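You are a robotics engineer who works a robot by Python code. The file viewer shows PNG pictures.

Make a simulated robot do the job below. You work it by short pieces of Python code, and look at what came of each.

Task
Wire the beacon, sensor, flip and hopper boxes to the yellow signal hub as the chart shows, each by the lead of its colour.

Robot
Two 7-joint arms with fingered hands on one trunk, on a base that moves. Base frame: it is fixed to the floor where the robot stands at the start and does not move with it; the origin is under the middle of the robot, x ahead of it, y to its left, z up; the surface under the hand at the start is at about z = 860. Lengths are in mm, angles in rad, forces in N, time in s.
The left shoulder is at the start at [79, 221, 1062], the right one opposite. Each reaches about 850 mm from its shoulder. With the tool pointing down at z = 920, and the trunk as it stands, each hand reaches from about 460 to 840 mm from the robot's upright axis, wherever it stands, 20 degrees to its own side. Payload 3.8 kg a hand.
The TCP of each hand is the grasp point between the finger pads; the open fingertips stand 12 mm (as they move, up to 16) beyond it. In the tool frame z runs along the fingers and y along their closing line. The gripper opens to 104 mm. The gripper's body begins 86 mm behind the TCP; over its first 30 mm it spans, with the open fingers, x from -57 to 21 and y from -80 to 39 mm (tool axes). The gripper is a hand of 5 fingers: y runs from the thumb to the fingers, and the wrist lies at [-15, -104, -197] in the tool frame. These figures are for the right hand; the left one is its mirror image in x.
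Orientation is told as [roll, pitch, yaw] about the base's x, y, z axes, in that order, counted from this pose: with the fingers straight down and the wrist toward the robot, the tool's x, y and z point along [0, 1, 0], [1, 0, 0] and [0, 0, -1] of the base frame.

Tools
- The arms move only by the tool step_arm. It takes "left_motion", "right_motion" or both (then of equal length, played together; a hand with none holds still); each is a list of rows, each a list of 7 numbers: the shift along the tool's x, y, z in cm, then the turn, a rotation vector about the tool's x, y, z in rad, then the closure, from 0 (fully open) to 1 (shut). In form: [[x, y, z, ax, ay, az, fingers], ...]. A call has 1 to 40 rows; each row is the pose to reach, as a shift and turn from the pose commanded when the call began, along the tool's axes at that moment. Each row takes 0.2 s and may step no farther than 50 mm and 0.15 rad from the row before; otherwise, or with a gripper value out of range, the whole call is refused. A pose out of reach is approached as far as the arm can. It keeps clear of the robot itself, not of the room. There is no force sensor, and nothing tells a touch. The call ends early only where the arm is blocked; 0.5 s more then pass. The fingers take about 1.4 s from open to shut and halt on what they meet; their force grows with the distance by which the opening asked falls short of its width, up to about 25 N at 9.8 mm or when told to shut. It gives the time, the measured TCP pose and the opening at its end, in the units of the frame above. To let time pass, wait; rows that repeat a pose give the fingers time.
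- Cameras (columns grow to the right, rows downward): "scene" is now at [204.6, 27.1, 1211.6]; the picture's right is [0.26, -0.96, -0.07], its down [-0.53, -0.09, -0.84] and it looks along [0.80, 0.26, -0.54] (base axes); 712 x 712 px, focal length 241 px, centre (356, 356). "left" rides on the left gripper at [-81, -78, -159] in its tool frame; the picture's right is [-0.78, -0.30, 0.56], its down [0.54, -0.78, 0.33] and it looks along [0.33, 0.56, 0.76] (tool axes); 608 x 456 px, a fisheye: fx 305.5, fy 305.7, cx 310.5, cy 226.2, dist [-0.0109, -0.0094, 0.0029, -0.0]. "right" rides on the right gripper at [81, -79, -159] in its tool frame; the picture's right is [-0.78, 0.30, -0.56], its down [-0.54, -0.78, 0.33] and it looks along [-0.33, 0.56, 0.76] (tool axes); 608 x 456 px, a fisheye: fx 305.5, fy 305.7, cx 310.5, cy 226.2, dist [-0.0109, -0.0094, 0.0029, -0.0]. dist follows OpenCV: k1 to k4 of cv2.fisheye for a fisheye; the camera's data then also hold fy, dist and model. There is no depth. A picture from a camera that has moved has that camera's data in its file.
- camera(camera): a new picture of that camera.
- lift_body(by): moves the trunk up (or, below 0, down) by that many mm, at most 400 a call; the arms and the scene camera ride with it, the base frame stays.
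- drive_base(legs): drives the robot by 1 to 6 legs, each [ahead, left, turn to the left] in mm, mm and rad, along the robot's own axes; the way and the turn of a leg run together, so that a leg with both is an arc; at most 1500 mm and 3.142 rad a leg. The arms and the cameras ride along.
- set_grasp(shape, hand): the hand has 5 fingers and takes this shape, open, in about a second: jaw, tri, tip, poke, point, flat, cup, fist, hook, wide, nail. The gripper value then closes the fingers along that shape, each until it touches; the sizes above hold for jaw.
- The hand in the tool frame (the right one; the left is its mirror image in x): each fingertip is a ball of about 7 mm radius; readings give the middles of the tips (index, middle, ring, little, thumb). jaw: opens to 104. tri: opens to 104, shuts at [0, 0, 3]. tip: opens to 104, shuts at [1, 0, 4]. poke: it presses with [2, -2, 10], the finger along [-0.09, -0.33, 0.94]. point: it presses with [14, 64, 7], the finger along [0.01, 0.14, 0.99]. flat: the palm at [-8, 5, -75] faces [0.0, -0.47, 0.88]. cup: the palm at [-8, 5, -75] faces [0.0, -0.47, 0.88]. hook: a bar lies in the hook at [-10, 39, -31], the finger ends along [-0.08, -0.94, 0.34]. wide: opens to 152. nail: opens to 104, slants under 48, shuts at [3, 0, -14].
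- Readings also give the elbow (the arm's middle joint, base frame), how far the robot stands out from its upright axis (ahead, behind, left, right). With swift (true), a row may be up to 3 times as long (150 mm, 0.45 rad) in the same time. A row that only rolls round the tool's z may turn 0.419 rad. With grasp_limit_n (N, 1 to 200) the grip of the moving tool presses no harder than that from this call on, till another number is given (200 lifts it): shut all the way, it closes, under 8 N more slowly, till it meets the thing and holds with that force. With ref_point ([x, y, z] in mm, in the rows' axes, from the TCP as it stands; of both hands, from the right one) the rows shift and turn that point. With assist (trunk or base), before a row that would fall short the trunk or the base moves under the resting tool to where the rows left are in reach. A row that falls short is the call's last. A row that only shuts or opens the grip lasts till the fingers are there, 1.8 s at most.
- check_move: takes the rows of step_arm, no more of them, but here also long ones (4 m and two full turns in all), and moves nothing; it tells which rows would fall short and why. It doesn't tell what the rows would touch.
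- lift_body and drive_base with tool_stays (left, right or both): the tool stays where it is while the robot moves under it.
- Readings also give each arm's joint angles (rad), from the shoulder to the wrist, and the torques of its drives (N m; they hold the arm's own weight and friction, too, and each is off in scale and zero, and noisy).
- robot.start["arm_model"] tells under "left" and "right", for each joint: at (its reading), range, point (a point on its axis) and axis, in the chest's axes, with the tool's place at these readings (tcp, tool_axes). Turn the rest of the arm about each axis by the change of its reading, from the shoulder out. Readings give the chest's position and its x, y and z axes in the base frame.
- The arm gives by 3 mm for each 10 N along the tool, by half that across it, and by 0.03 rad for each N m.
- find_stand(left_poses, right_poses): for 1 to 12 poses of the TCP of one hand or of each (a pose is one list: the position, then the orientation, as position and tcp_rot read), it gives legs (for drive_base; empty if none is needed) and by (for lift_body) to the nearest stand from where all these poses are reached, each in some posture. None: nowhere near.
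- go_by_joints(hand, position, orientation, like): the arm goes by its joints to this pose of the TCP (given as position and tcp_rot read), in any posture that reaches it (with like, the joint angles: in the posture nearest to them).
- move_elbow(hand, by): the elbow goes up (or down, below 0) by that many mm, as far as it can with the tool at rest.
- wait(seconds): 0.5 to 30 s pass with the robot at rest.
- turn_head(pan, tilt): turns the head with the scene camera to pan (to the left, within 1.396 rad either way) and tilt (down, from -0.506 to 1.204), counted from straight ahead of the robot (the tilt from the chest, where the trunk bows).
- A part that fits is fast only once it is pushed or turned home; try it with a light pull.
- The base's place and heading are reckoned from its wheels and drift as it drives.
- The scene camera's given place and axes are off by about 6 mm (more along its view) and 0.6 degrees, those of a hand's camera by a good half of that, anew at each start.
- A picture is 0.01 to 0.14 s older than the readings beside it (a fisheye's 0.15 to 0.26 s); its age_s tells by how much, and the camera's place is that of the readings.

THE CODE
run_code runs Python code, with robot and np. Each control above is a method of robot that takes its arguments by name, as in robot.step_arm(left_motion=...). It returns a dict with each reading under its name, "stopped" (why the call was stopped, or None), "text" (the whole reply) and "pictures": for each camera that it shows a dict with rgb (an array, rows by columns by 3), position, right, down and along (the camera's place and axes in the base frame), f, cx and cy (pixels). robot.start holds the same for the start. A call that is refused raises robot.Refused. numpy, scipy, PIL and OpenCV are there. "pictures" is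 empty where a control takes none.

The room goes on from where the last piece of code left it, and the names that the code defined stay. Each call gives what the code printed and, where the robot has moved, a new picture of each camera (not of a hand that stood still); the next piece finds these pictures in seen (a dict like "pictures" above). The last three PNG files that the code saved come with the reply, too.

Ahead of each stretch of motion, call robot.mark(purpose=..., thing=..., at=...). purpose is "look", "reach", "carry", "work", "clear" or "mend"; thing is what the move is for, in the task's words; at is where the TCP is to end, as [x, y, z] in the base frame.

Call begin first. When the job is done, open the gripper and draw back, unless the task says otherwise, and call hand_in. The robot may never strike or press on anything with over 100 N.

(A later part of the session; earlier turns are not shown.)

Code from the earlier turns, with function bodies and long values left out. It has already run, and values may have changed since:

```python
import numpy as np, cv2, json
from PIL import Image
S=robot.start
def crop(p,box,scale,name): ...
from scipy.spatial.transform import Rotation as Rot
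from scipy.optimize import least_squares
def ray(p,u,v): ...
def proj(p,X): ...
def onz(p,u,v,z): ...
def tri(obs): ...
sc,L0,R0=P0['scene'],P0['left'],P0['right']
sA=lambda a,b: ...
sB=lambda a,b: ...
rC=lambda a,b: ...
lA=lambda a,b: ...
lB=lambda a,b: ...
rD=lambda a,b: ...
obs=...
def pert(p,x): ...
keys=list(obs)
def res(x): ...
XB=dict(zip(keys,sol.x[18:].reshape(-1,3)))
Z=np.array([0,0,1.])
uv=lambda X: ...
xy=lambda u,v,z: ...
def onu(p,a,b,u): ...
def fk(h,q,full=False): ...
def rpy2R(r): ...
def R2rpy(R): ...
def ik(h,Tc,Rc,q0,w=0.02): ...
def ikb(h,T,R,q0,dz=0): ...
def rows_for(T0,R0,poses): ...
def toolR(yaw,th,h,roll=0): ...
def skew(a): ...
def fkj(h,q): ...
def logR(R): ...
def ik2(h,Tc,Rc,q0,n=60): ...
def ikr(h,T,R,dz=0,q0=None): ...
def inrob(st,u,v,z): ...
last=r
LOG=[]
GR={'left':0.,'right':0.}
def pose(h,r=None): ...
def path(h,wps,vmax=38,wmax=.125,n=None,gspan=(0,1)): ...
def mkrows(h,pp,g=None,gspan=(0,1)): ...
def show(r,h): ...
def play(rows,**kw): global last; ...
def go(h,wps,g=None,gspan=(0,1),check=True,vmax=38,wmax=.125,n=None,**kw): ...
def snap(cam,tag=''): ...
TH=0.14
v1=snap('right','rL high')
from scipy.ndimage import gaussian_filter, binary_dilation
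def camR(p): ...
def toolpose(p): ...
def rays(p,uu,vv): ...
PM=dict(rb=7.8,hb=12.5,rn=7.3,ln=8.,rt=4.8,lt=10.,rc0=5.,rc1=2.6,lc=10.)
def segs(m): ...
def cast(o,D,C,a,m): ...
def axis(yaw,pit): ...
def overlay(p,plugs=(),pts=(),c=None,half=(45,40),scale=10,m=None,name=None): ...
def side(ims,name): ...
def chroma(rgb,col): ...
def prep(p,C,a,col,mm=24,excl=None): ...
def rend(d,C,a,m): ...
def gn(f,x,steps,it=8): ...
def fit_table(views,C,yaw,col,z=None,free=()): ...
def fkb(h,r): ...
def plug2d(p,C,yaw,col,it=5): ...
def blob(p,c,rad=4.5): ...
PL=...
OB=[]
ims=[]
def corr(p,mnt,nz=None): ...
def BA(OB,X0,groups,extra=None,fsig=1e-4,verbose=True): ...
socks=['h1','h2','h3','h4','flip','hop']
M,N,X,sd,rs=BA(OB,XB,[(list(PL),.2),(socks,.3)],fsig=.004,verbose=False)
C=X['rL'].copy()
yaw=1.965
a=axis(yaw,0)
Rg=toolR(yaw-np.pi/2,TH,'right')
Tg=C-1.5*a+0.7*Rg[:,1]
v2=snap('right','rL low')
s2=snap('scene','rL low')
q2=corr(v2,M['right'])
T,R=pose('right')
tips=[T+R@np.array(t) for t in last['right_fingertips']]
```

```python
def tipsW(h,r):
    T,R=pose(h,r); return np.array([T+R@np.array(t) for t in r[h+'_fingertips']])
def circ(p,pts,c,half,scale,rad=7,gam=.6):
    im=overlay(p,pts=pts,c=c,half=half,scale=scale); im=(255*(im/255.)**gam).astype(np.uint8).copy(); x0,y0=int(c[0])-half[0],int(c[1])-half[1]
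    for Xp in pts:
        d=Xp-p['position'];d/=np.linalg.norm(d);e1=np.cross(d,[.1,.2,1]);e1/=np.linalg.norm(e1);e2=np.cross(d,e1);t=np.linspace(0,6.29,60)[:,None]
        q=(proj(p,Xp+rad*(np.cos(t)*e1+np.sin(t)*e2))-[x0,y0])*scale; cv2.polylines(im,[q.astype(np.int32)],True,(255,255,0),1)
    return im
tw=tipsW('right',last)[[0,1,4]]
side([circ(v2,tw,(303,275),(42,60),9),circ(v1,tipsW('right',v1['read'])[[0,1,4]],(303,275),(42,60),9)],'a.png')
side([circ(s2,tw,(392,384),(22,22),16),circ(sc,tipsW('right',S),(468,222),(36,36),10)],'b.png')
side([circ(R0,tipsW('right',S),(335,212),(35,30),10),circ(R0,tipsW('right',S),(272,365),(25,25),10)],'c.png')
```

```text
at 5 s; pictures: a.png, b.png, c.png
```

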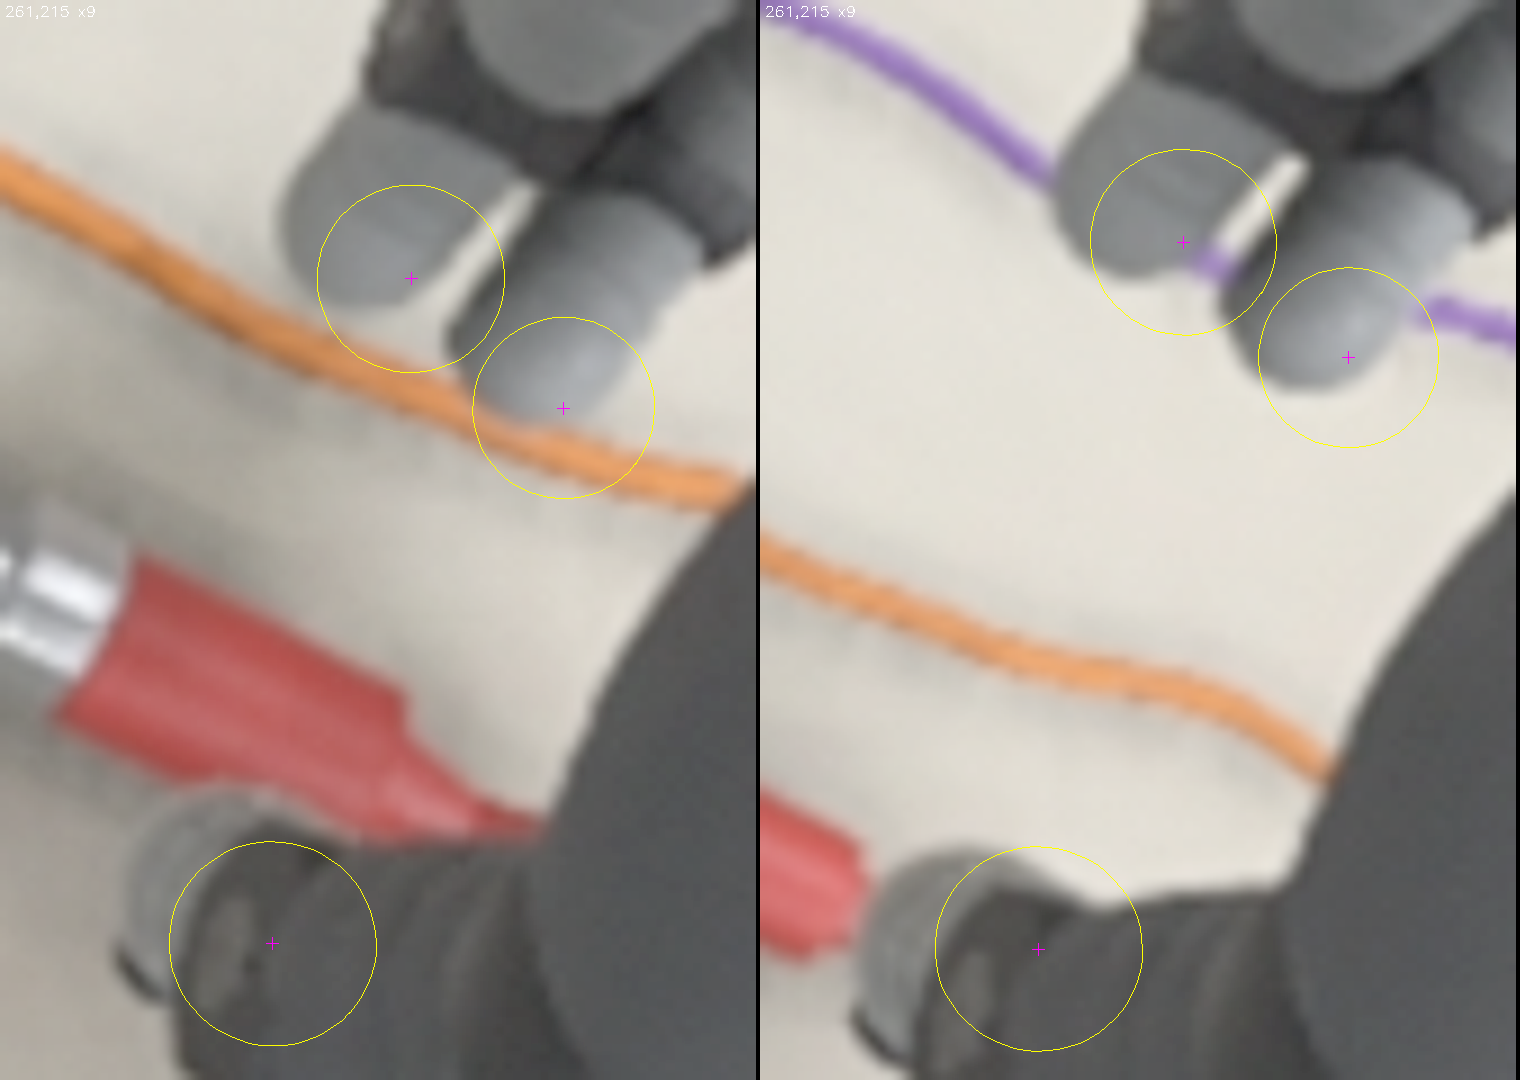

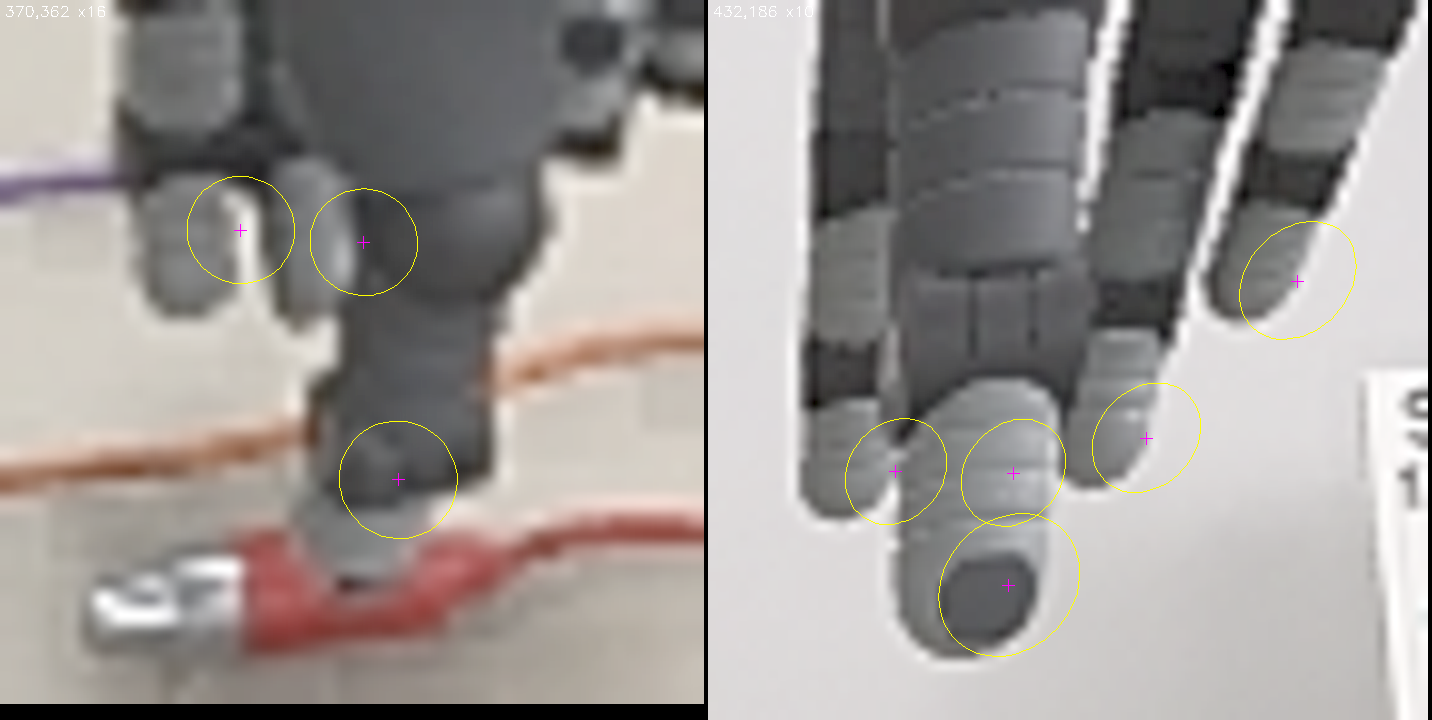

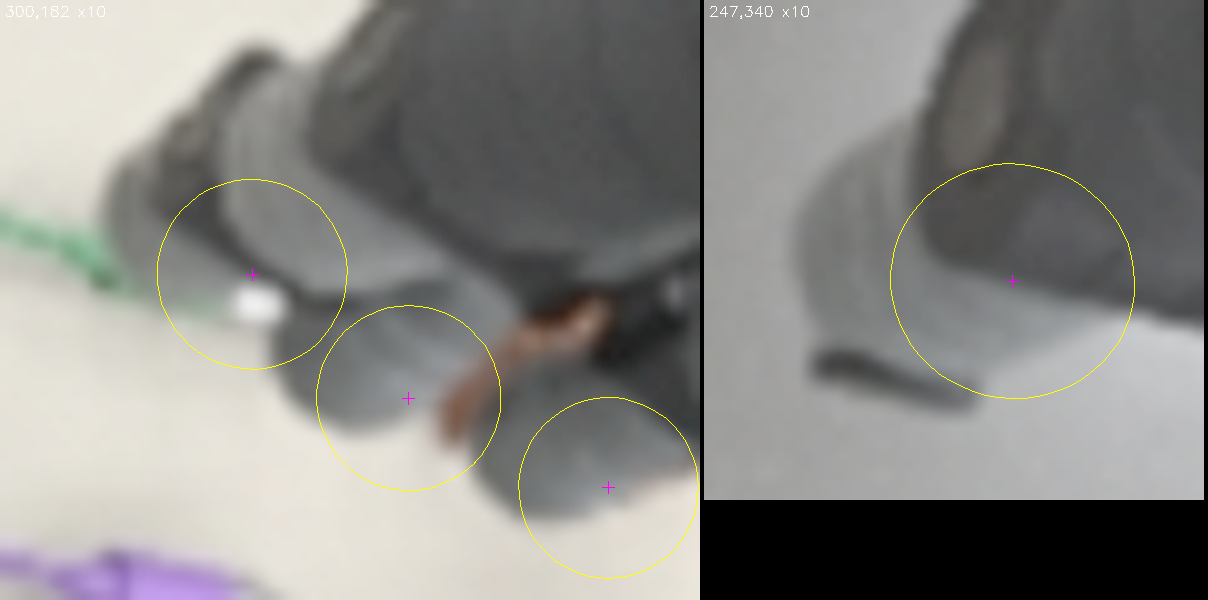

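```python
FT=[]
def addft(p,h,r,org,s,d,sg):
    tw=tipsW(h,r)
    for i,c in d.items(): FT.append((p,tw[i],np.array(org)+np.array(c)/s,sg))
addft(v2,'right',v2['read'],(261,215),9,{0:(368,218),1:(535,338),4:(226,890)},1.3)
addft(v1,'right',v1['read'],(261,215),9,{0:(383,190),1:(550,303),4:(198,948)},1.3)
addft(R0,'right',S,(300,182),10,{0:(197,218),1:(362,345),2:(560,432)},1.3)
addft(R0,'right',S,(247,340),10,{4:(201,240)},2)
addft(s2,'right',s2['read'],(370,362),16,{0:(187,268),1:(312,276),4:(355,530)},.7)
addft(sc,'right',S,(432,186),10,{0:(137,472),2:(387,440),3:(537,275),4:(257,592)},1.)
for k in('rL','gL','pL'):
    c,Cc,yw,e=plug2d(q2,X[k],PL[k][1],PL[k][0]); print(k,c,yw,e); OB.append((k,v2,c,.3))
for k in('flip','hop'):
    c=blob(v2,proj(q2,X[k]),5.5);print(k,c-proj(q2,X[k]));OB.append((k,v2,c,.3 if k=='flip' else .6))
def ftres(X,M,cs): return np.concatenate([(proj(corr(p,M[p['cam']]),Xw)-c)/sg for p,Xw,c,sg in FT])
M,N,X,sd,rs=BA(OB,X,[(list(PL),.2),(socks,.3)],extra=ftres,fsig=.004)
print([ (o[0],o[1]['cam'],r_.round(1)) for o,r_ in zip(OB,rs) if abs(r_).max()>2]); print(ftres(X,M,0).round(1))
for k in X: print(k,X[k],uv(X[k]),sd[k])
print([n[:3] for v,n in N])
```

```text
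rL [286.86 293.53] 1.9502902300272813 0.16650929886402255
Traceback (most recent call last):
  File "code17", line 13, in <module>
    c,Cc,yw,e=plug2d(q2,X[k],PL[k][1],PL[k][0]); print(k,c,yw,e); OB.append((k,v2,c,.3))
              ~~~~~~^^^^^^^^^^^^^^^^^^^^^^^^^^^
  File "code13", line 8, in plug2d
    d=prep(p,C,axis(yaw,0),col)
  File "code11", line 61, in prep
    m0=rend(d,C,a,PM); core=ch[m0>.8]; top=np.percentile(core,40); bg=np.median(ch[m0<.02])
                            ~~^^^^^^^
IndexError: boolean index did not match indexed array along axis 0; size of axis is 0 but size of corresponding boolean axis is 38
at 5 s; pictures: none, as the robot has not moved
```

```python
def prep(p,C,a,col,mm=24,excl=None):
    c=proj(p,C); k=p['f']/np.linalg.norm(C-p['position']); n=int(mm*k)+3
    x0,y0=int(c[0])-n,int(c[1])-n; sub=np.array(Image.fromarray(p['rgb']).crop((x0,y0,x0+2*n,y0+2*n))); SS=4
    uu,vv=np.meshgrid(x0+(np.arange(2*n*SS)+.5)/SS,y0+(np.arange(2*n*SS)+.5)/SS); D=rays(p,uu,vv)
    ch=chroma(sub,col); d=dict(p=p,D=D,n=n,SS=SS,x0=x0,y0=y0,sub=sub)
    m0=rend(d,C,a,PM); core=ch[m0>.8]; top=np.percentile(core,40); bg=np.median(ch[(m0<.02)&(sub.max(-1)>0)])
    d['obs']=np.clip((ch-bg)/(top-bg),0,1)
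    dark=(sub.max(-1)<70)&(d['obs']<.25)
    w=binary_dilation(m0>.3,iterations=3)&~binary_dilation(dark,iterations=1)
    if excl is not None: w&=~excl[y0:y0+2*n,x0:x0+2*n]
    d['w']=w; return d
for k in('gL',):
    c,Cc,yw,e=plug2d(q2,X[k],PL[k][1],PL[k][0]); print(k,c,yw,e); OB.append((k,v2,c,.4))
for k in('flip','hop'):
    c=blob(v2,proj(q2,X[k]),5.5);print(k,c-proj(q2,X[k]));OB.append((k,v2,c,.3 if k=='flip' else .6))
def ftres(X,M,cs): return np.concatenate([(proj(corr(p,M[p['cam']]),Xw)-c)/sg for p,Xw,c,sg in FT])
M,N,X,sd,rs=BA(OB,X,[(list(PL),.2),(socks,.3)],extra=ftres,fsig=.004)
print([ (o[0],o[1]['cam'],r_.round(1)) for o,r_ in zip(OB,rs) if abs(r_).max()>2]); print(ftres(X,M,0).round(1))
for k in X: print(k,X[k],uv(X[k]),sd[k])
print([n[:3] for v,n in N])
```

```text
gL [92.89  8.72] 1.9703052187264847 0.13300030173288374
flip [0.34 1.27]
hop [-0.07  1.18]
cost 32.6 n 108
scene [ 2.7 -0.4  5.6] [0.54 0.6  0.59] f% 0.3 sd [1.4  1.35 1.81] [0.16 0.17 0.12]
left [ 1.09 -0.34 -0.07] [ 0.31  0.19 -0.13] f% -0.24 sd [1.64 1.57 2.17] [0.18 0.15 0.14]
right [3.83 3.07 3.23] [-0.29 -0.08 -0.08] f% -0.17 sd [0.58 0.72 1.53] [0.17 0.14 0.13]
[('hubTR', 'scene', array([-2.8, -0.2]))]
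[-0.5  0.6 -1.4  1.7 -1.   0.7 -0.7 -0.1 -0.5  0.4  1.9 -3.8  0.7 -0.3  0.3 -0.3  0.7  0.1  1.8 -0.1  0.2  0.2  0.2  0.4 -0.4 -0.7  0.4  0.4  0.5  0.   0.5  0.6 -0.2
 -0.8]
h1 [750.41 558.38 904.73] [905.85 233.12 904.73] [2.38 2.38 1.87]
h2 [766.79 517.01 904.74] [905.36 188.64 904.74] [2.26 2.16 1.87]
h3 [783.16 475.8  904.72] [904.93 144.29 904.72] [2.22 1.98 1.86]
h4 [799.53 434.48 904.74] [904.46  99.85 904.74] [2.21 1.79 1.86]
flip [845.57 318.38 904.69] [903.18 -25.04 904.69] [2.25 1.36 1.84]
hop [897.19 187.53 904.69] [ 901.48 -165.69  904.69] [2.51 1.16 1.86]
gL [613.41 485.92 868.56] [751.62 217.85 868.56] [1.63 1.9  1.74]
pL [541.84 459.36 868.57] [675.32 220.33 868.57] [1.44 1.73 1.74]
oL [481.28 573.69 868.58] [662.49 349.08 868.58] [1.6  2.29 1.74]
gR [ 861.26 -127.9   868.57] [ 748.93 -444.11  868.57] [2.48 1.61 1.74]
pR [ 794.32 -152.68  868.56] [ 677.59 -441.73  868.56] [2.02 1.46 1.74]
oR [669.76 -61.99 868.58] [ 596.58 -310.67  868.58] [1.5  1.01 1.74]
rL [585.19  73.76 868.6 ] [ 569.63 -153.02  868.6 ] [1.1  0.61 1.73]
railR [927.25 103.44 862.55] [ 897.51 -254.9   862.55] [4.83 1.55 4.07]
hubTR [813.75 409.13 957.25] [908.04  71.01 957.25] [3.55 2.39 2.86]
hubBR [811.7  408.82 870.79] [906.03  71.5  870.79] [3.42 2.44 3.36]
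[array([ 0.09,  0.3 , -0.1 ]), array([-0.01, -0.12, -0.06]), array([ 0.16, -0.61,  0.53]), array([ 0.24,  0.04, -0.43]), array([-0.51,  0.37,  0.07])]
at 5 s; pictures: none, as the robot has not moved
```

```python
TH=0.12
C=X['rL'].copy();yaw=1.96;a=axis(yaw,0);Rg=toolR(yaw-np.pi/2,TH,'right')
Tg=C-1.5*a+0.4*Rg[:,1]; Tg[2]=872.7; print(Tg)
r=go('right',[(np.r_[Tg[:2],888],Rg),(Tg,Rg)],vmax=12)
v3=snap('right','rL down'); s3=snap('scene','rL down')
q3=corr(v3,M['right']); tw=tipsW('right',last)[[0,1,4]]; print(tw)
overlay(q3,[(C,a)],pts=tw,half=(65,55),scale=9,name='a.png')
overlay(corr(s3,M['scene']),[(C,a)],pts=tw,half=(25,20),scale=14,name='b.png');
```

```text
[586.13  72.52 872.7 ]
t 6.3 stopped None right [585.7, 71.2, 874.0] [0.124, 0.002, 0.389] w 35.4 tips [[7.6, 25.4, 3.4], [-8.9, 24.0, 4.7], [0.0, -25.4, 3.3]] q [1.637, 0.36, -1.34, 1.595, -2.14, 1.218, -2.246] elbow [358.9, -294.4, 1019.3]
[[606.18  88.2  871.52]
 [611.03  72.66 868.19]
 [562.04  61.94 870.78]]
at 6 s; pictures: scene, right, a.png, b.png
```

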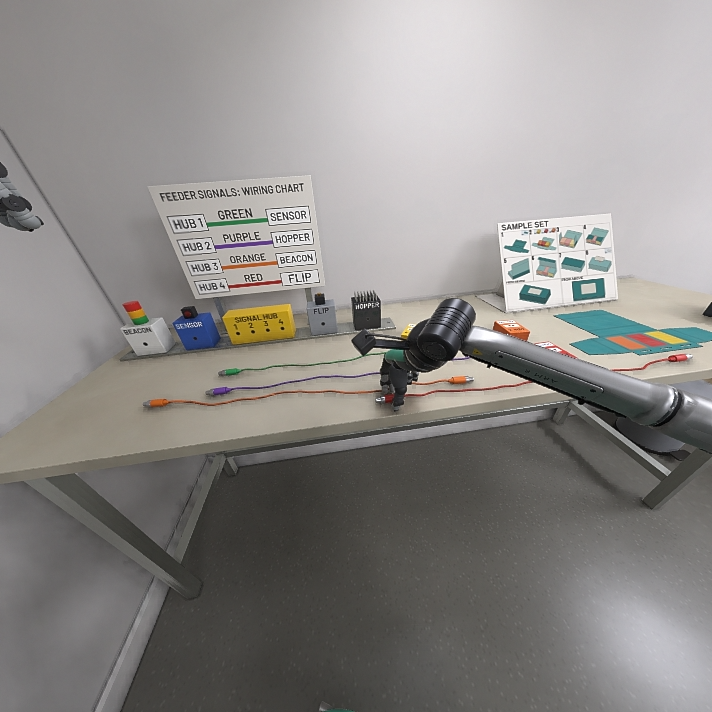

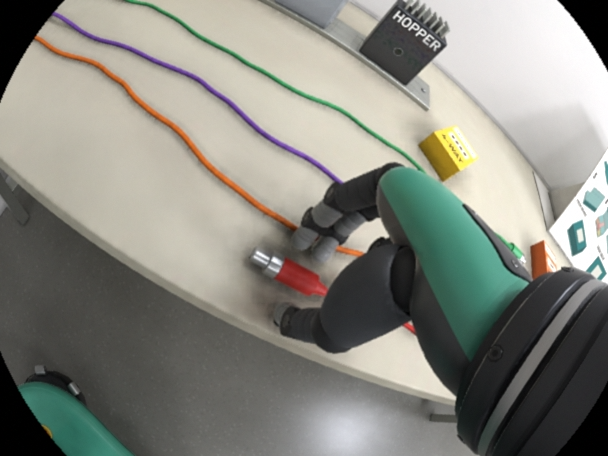

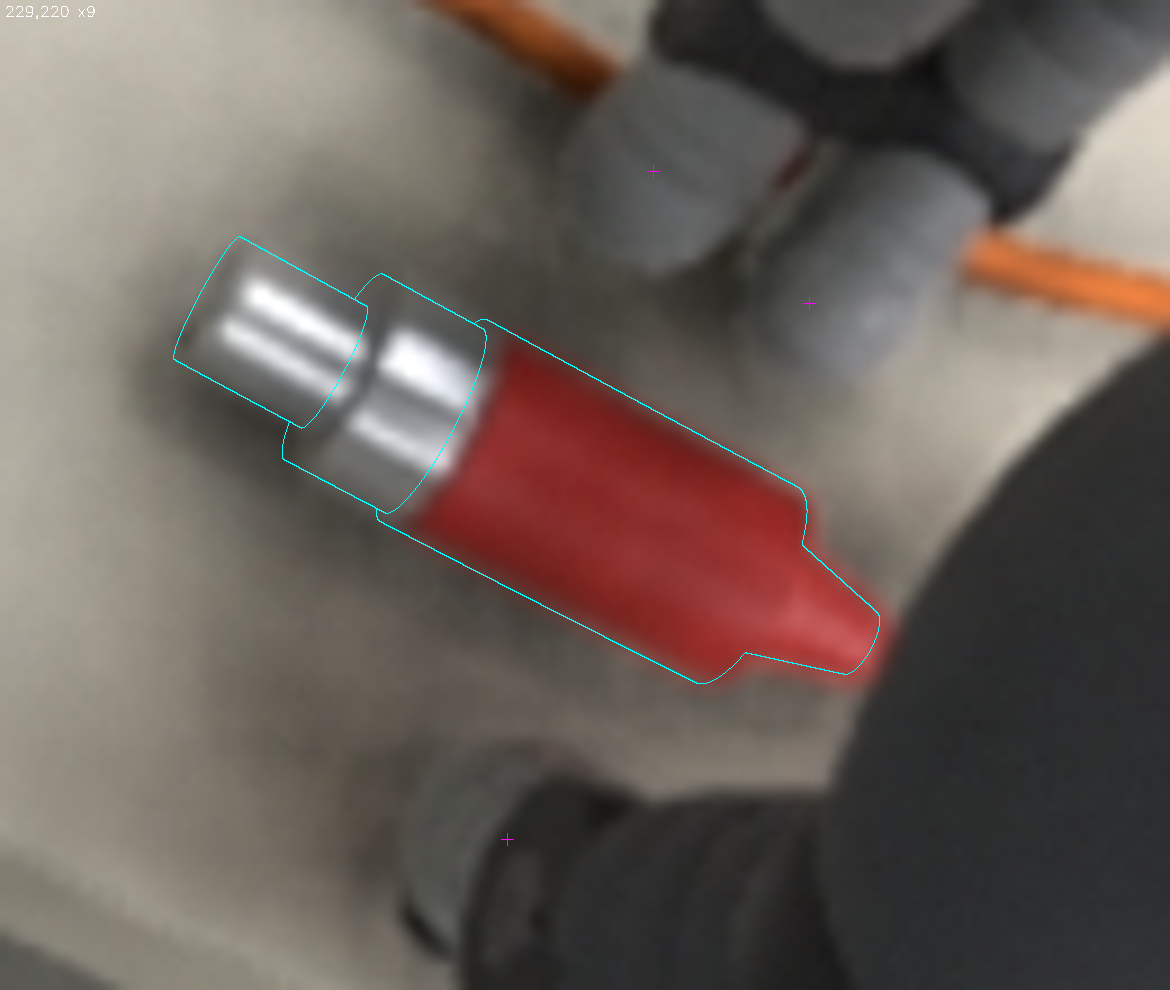

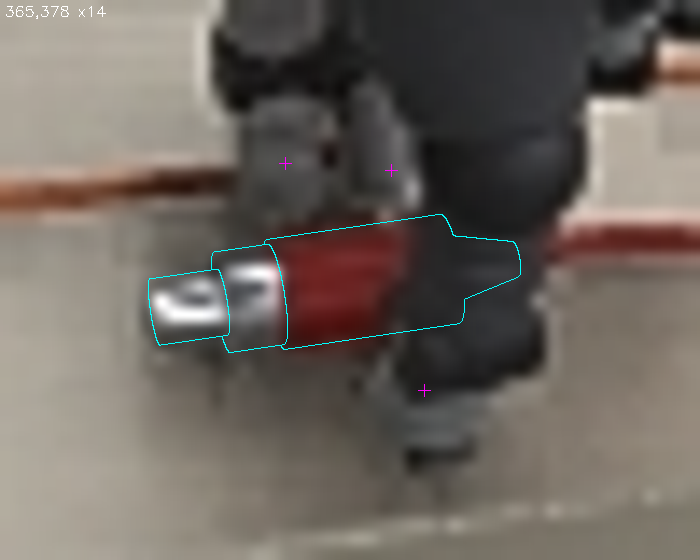

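```python
def delta(h,ds,gs=None,dR=None,**kw):
    """rows from shifts (base axes) counted from the commanded pose"""
    T0,R0_=pose(h); gs=gs if gs is not None else [GR[h]]*len(ds)
    return play({h:rows_for(T0,R0_,[(T0+np.array(d,float),R0_ if dR is None else dR[i]@R0_,g) for i,(d,g) in enumerate(zip(ds,gs))])},**kw)
r=delta('right',[[0.2,0.4,-1.3],[0.2,0.4,-1.3]],[0.70,1.0],grasp_limit_n=14)
v4=snap('right','rL shut'); s4=snap('scene','rL shut')
q4=corr(v4,M['right']); tw=tipsW('right',last)[[0,1,4]]; print(tw)
overlay(q4,[(C,a)],pts=tw,half=(65,55),scale=9,name='a.png')
im=overlay(q3,c=proj(q3,C+18*a),half=(30,26),scale=16); im=np.clip((im.astype(float)-40)*2.6,0,255).astype(np.uint8); Image.fromarray(im).save('b.png')
```

```text
t 7.6 stopped None right [586.8, 70.5, 872.3] [0.124, 0.002, 0.389] w 20.3 tips [[7.5, 15.1, 3.5], [-9.2, 14.7, 2.2], [1.1, -9.7, 0.7]] q [1.635, 0.358, -1.342, 1.592, -2.142, 1.215, -2.248] elbow [358.4, -296.6, 1016.0]
[[597.78  83.51 869.72]
 [603.75  67.88 868.95]
 [577.38  67.91 871.76]]
at 8 s; pictures: scene, right, a.png, b.png
```

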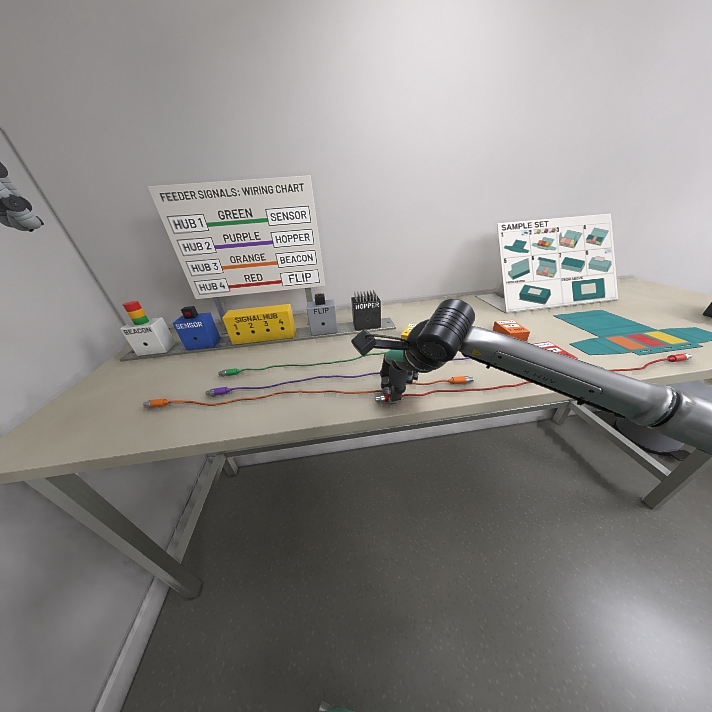

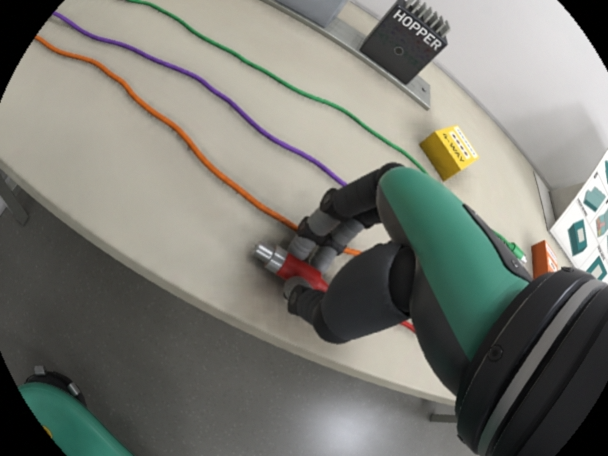

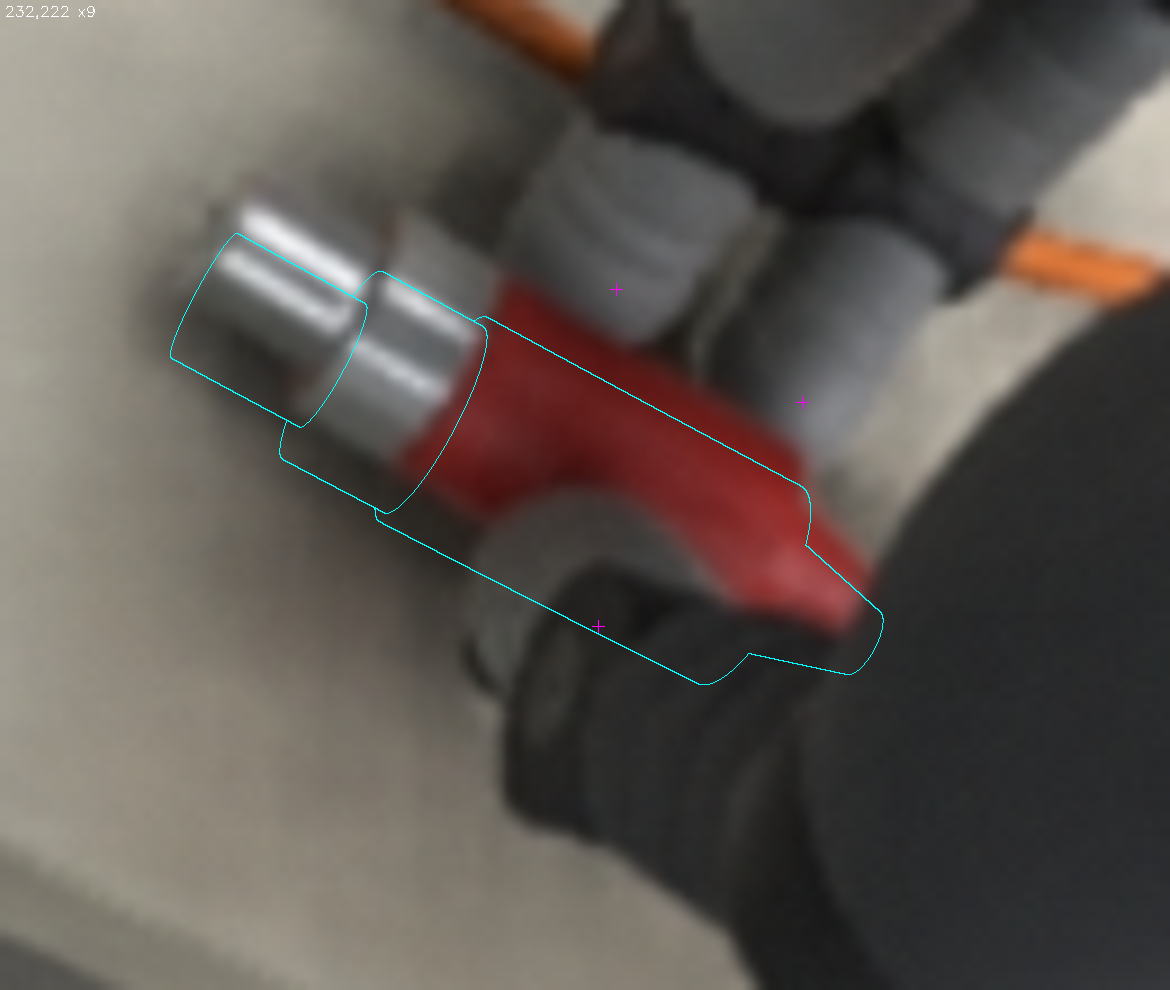

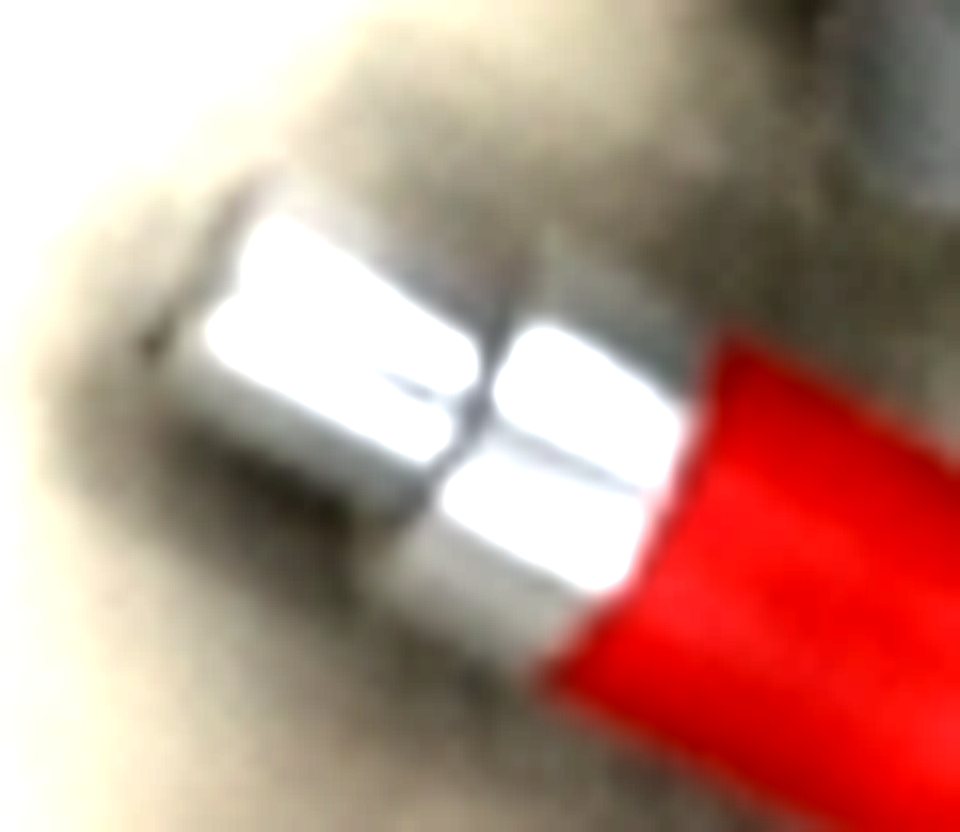

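```python
ZT=860.6
d=X['h1']-X['hop']; PSI=np.arctan2(-d[0],d[1]); print('psi',PSI)
U=np.array([np.cos(PSI),np.sin(PSI),0]);V=np.array([-np.sin(PSI),np.cos(PSI),0])
scb,Lb,Rb=[corr(p,M[p['cam']]) for p in (sc,L0,R0)]
def ortho(p,ur,vr,z=None,s=1.5,name=None):
    z=ZT if z is None else z
    us=np.arange(ur[1],ur[0],-1/s);vs=np.arange(vr[1],vr[0],-1/s);vv,uu=np.meshgrid(vs,us)
    W=uu[...,None]*U+vv[...,None]*V+z*Z;q=(proj(p,W)-.5).astype(np.float32)
    q[((W-p['position'])@p['along'])<0]=-5
    im=cv2.remap(p['rgb'],q[...,0],q[...,1],cv2.INTER_CUBIC)
    for u in range(int(np.ceil(ur[0]/50)*50),int(ur[1]),50):
        y=int((ur[1]-u)*s);im[y,::6]=(0,0,255);cv2.putText(im,str(u),(2,y-2),0,.4,(0,0,255),1)
    for v in range(int(np.ceil(vr[0]/50)*50),int(vr[1]),50):
        x=int((vr[1]-v)*s);im[::6,min(x,im.shape[1]-1)]=(0,0,255);cv2.putText(im,str(v),(x+2,12),0,.4,(0,0,255),1)
    if name: Image.fromarray(im).save(name)
    return im
ortho(scb,(500,860),(-900,-200),s=2,name='a.png');ortho(Lb,(500,860),(-700,-100),s=2,name='b.png')
for k in X: print(k,uv(X[k]))
```

```text
psi 0.37687616894239717
Traceback (most recent call last):
  File "code21", line 18, in <module>
    ortho(scb,(500,860),(-900,-200),s=2,name='a.png');ortho(Lb,(500,860),(-700,-100),s=2,name='b.png')
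    ~~~~~^^^^^^^^^^^^^^^^^^^^^^^^^^^^^^^^^^^^^^^^^^^^
  File "code21", line 13, in ortho
    y=int((ur[1]-u)*s);im[y,::6]=(0,0,255);cv2.putText(im,str(u),(2,y-2),0,.4,(0,0,255),1)
                       ~~^^^^^^^
IndexError: index 720 is out of bounds for axis 0 with size 720
at 8 s; pictures: none, as the robot has not moved
```

```python
ortho(scb,(490,860),(-890,-190),s=2,name='a.png');ortho(Lb,(490,860),(-690,-90),s=2,name='b.png')
for k in X: print(k,uv(X[k]))
```

```text
h1 [903.24 243.03 904.73]
h2 [903.24 198.54 904.74]
h3 [903.3  154.19 904.72]
h4 [903.32 109.74 904.74]
flip [903.4  -15.15 904.69]
hop [ 903.24 -155.81  904.69]
gL [749.19 226.07 868.56]
pL [672.87 227.71 868.57]
oL [658.63 356.31 868.58]
gR [ 753.75 -435.88  868.57]
pR [ 682.38 -434.29  868.56]
oR [ 599.94 -304.12  868.58]
rL [ 571.27 -146.78  868.6 ]
railR [ 900.24 -245.06  862.55]
hubTR [907.21  80.95 957.25]
hubBR [905.19  81.41 870.79]
at 8 s; pictures: a.png, b.png
```

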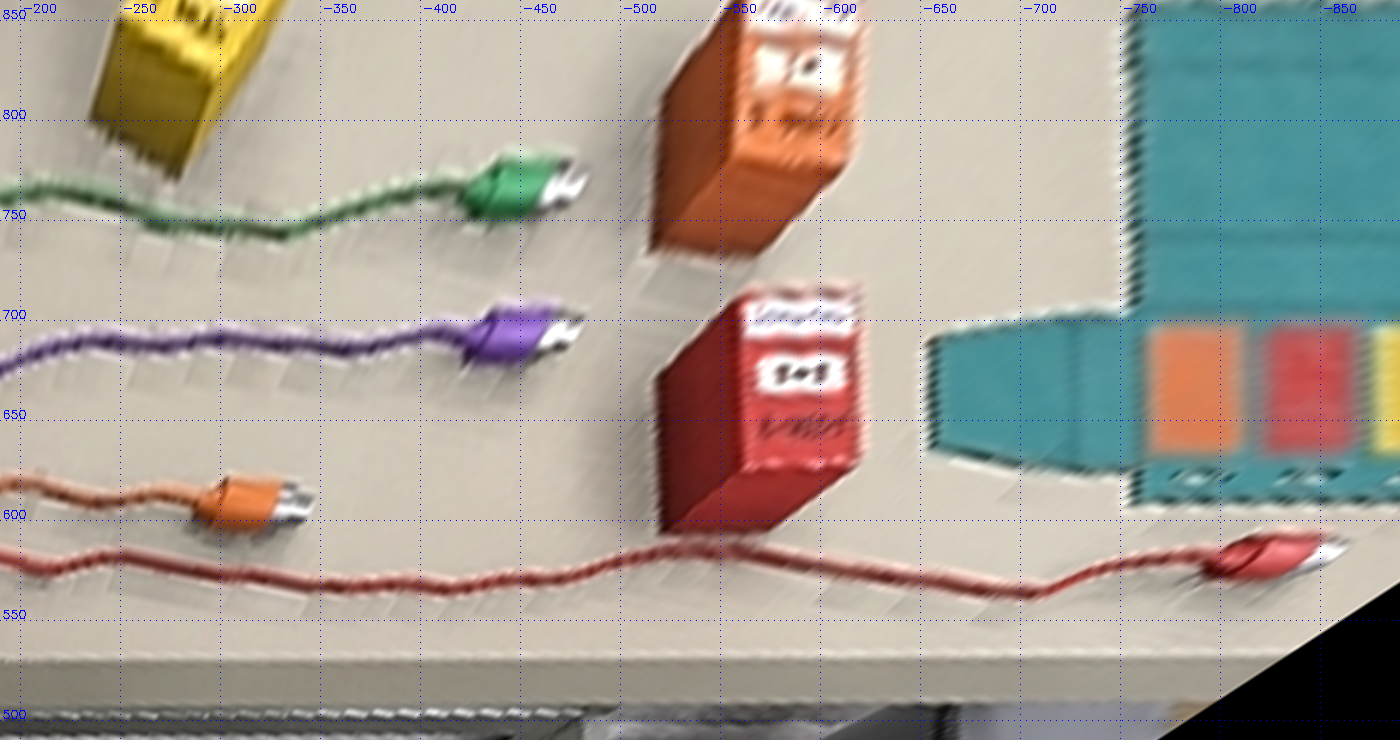

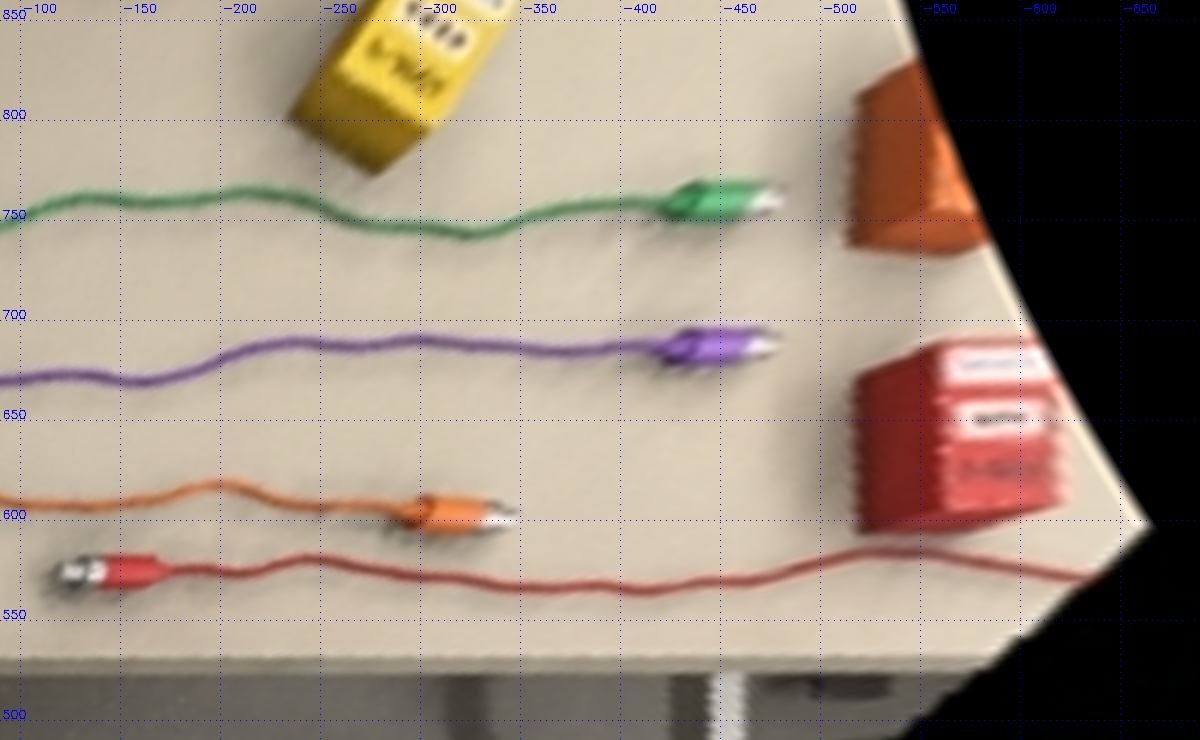

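```python
robot.mark(purpose='carry',thing='red lead, left plug to hub 4',at=list(xy(881,110,908)))
T,R=pose('right')
r=go('right',[(T+[0,0,22],R),(T+[0,0,85]-14*U+20*V,R)],vmax=22)
v5=snap('right','rL lifted'); s5=snap('scene','rL lifted')
T,R=pose('right')
q5=corr(v5,M['right']); tw=tipsW('right',last)[[0,1,4]]
Ct=np.array([1.5,2.7,3.7]);at=np.array([np.cos(TH),0,np.sin(TH)])
overlay(q5,[(T+R@Ct,R@at)],pts=tw,half=(65,55),scale=9,name='a.png')
overlay(corr(s5,M['scene']),[(T+R@Ct,R@at)],pts=tw,half=(25,20),scale=14,name='b.png');
```

```text
t 9.4 stopped None right [564.3, 85.7, 957.2] [0.124, 0.002, 0.387] w 13.0 tips [[9.4, 12.8, 3.9], [-7.7, 12.4, 3.9], [1.2, -10.2, 1.4]] q [1.77, 0.312, -1.267, 1.607, -2.033, 1.363, -2.224] elbow [364.5, -284.6, 1056.5]
at 9 s; pictures: scene, right, a.png, b.png
```

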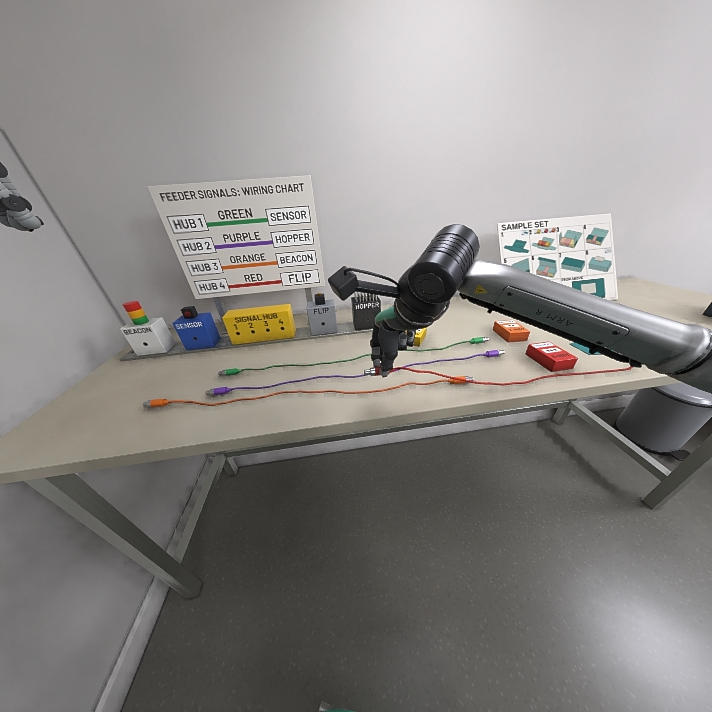

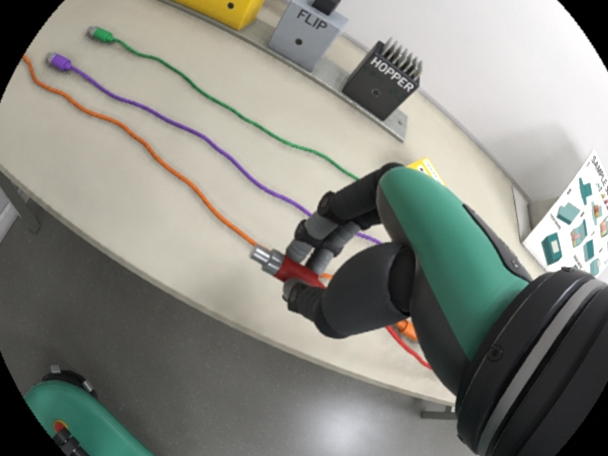

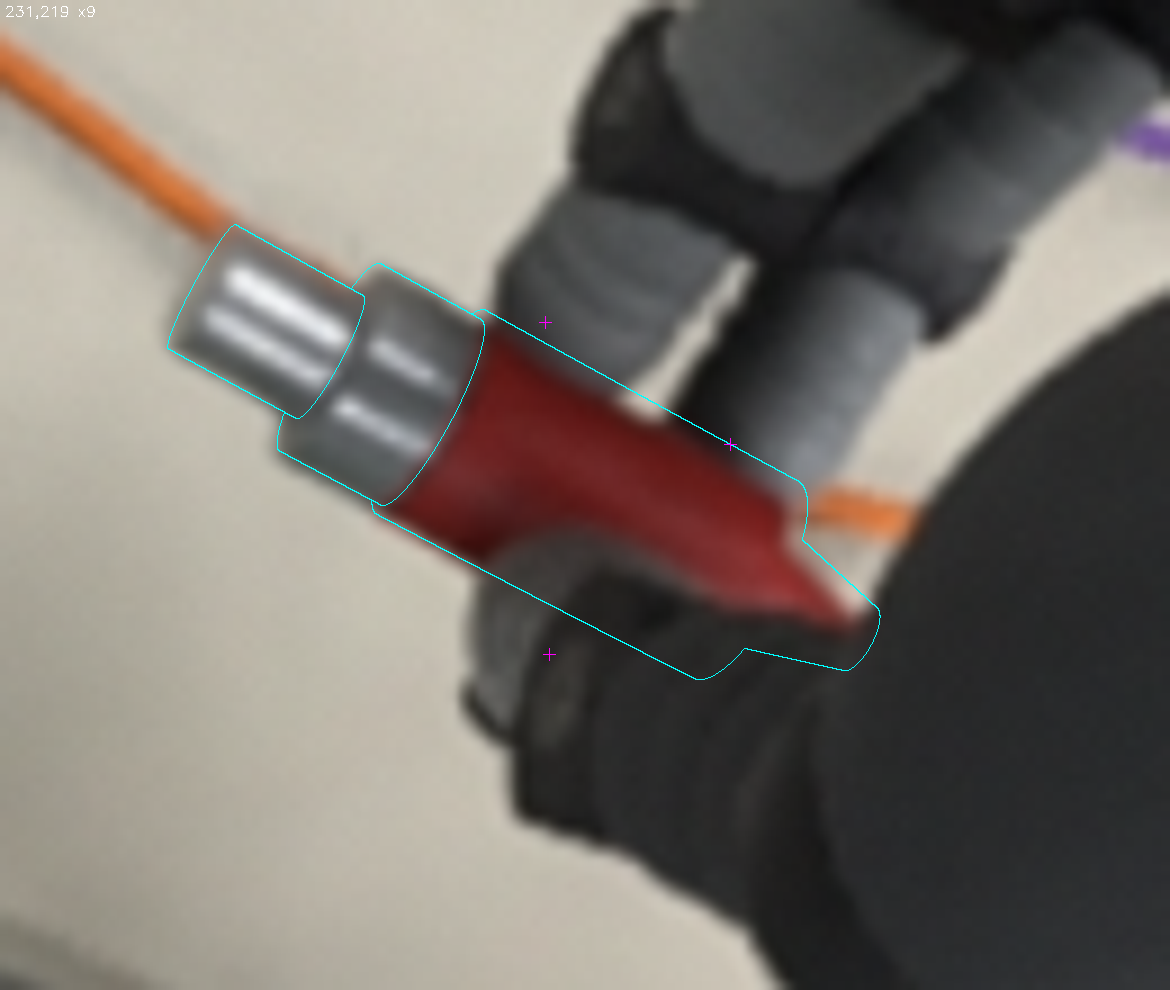

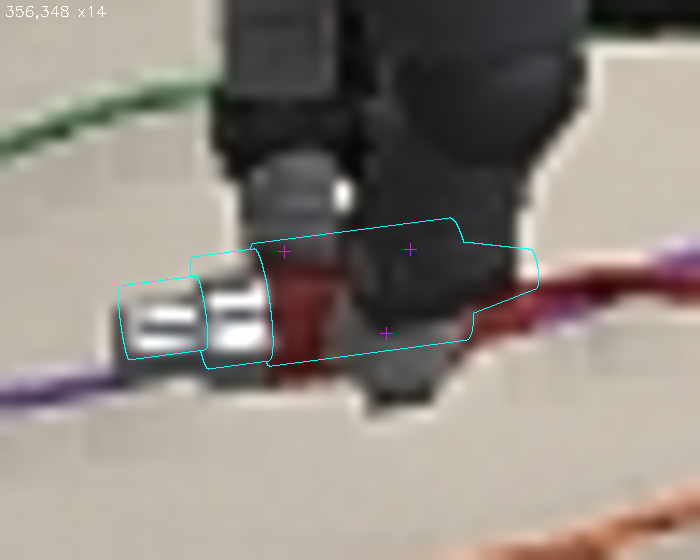

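```python
def base(r=None): return np.array((r or last)['robot x, y, heading'],float)
def stand(r=None):
    b=base(r); return np.array([b[0]*U[0]+b[1]*U[1],b[0]*V[0]+b[1]*V[1],b[2]-PSI])
def leg(s0,s1):
    al=s1[2]-s0[2];c,s=np.cos(s0[2]),np.sin(s0[2]);du,dv=s1[0]-s0[0],s1[1]-s0[1];d=np.array([c*du+s*dv,-s*du+c*dv])
    Vm=np.eye(2) if abs(al)<1e-6 else np.array([[np.sin(al),-(1-np.cos(al))],[1-np.cos(al),np.sin(al)]])/al
    return [float(x) for x in np.r_[np.linalg.solve(Vm,d),al]]
def drive(*stands,**kw):
    global last
    s=stand();legs=[]
    for t in stands: legs.append(leg(s,np.array(t,float)));s=np.array(t,float)
    r=robot.drive_base(legs=legs,**kw);last=r;LOG.append(r);print(np.round(legs,2).tolist(),'stopped',r['stopped'],'t',r['t'],'stand',stand(),'R',uv(pose('right')[0]),'L',uv(pose('left')[0]));return r
def head(pan,tilt):
    global last
    last=robot.turn_head(pan=pan,tilt=tilt);LOG.append(last)
s=stand();Tu=uv(pose('right')[0]);print(s,Tu)
rr=np.hypot(Tu[0]-s[0],Tu[1]-s[1]);a0=np.arctan2(Tu[1]-s[1],Tu[0]-s[0])
for f in np.linspace(0,1,7): al=f*(.22-s[2]);print(round(s[0]+f*22+rr*np.cos(a0+al)),round(s[1]+rr*np.sin(a0+al)),end=' | ')
r=drive((18,0,0.22))
head(-0.5,0.42)
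s6=snap('scene','after turn')
ortho(corr(s6,M['scene']),(490,960),(-690,290),s=1.4,name='a.png');
```

```text
[-3.87  1.64 -0.37] [ 556.24 -127.99  957.2 ]
556 -128 | 570 -72 | 578 -15 | 581 41 | 578 98 | 569 153 | 555 207 | [[22.25, 0.04, 0.59]] stopped None t 11.8 stand [21.94 -1.91  0.23] R [554.12 208.51 955.2 ] L [ 256.4   482.61 1218.9 ]
at 13 s; pictures: scene, right, left, a.png
```

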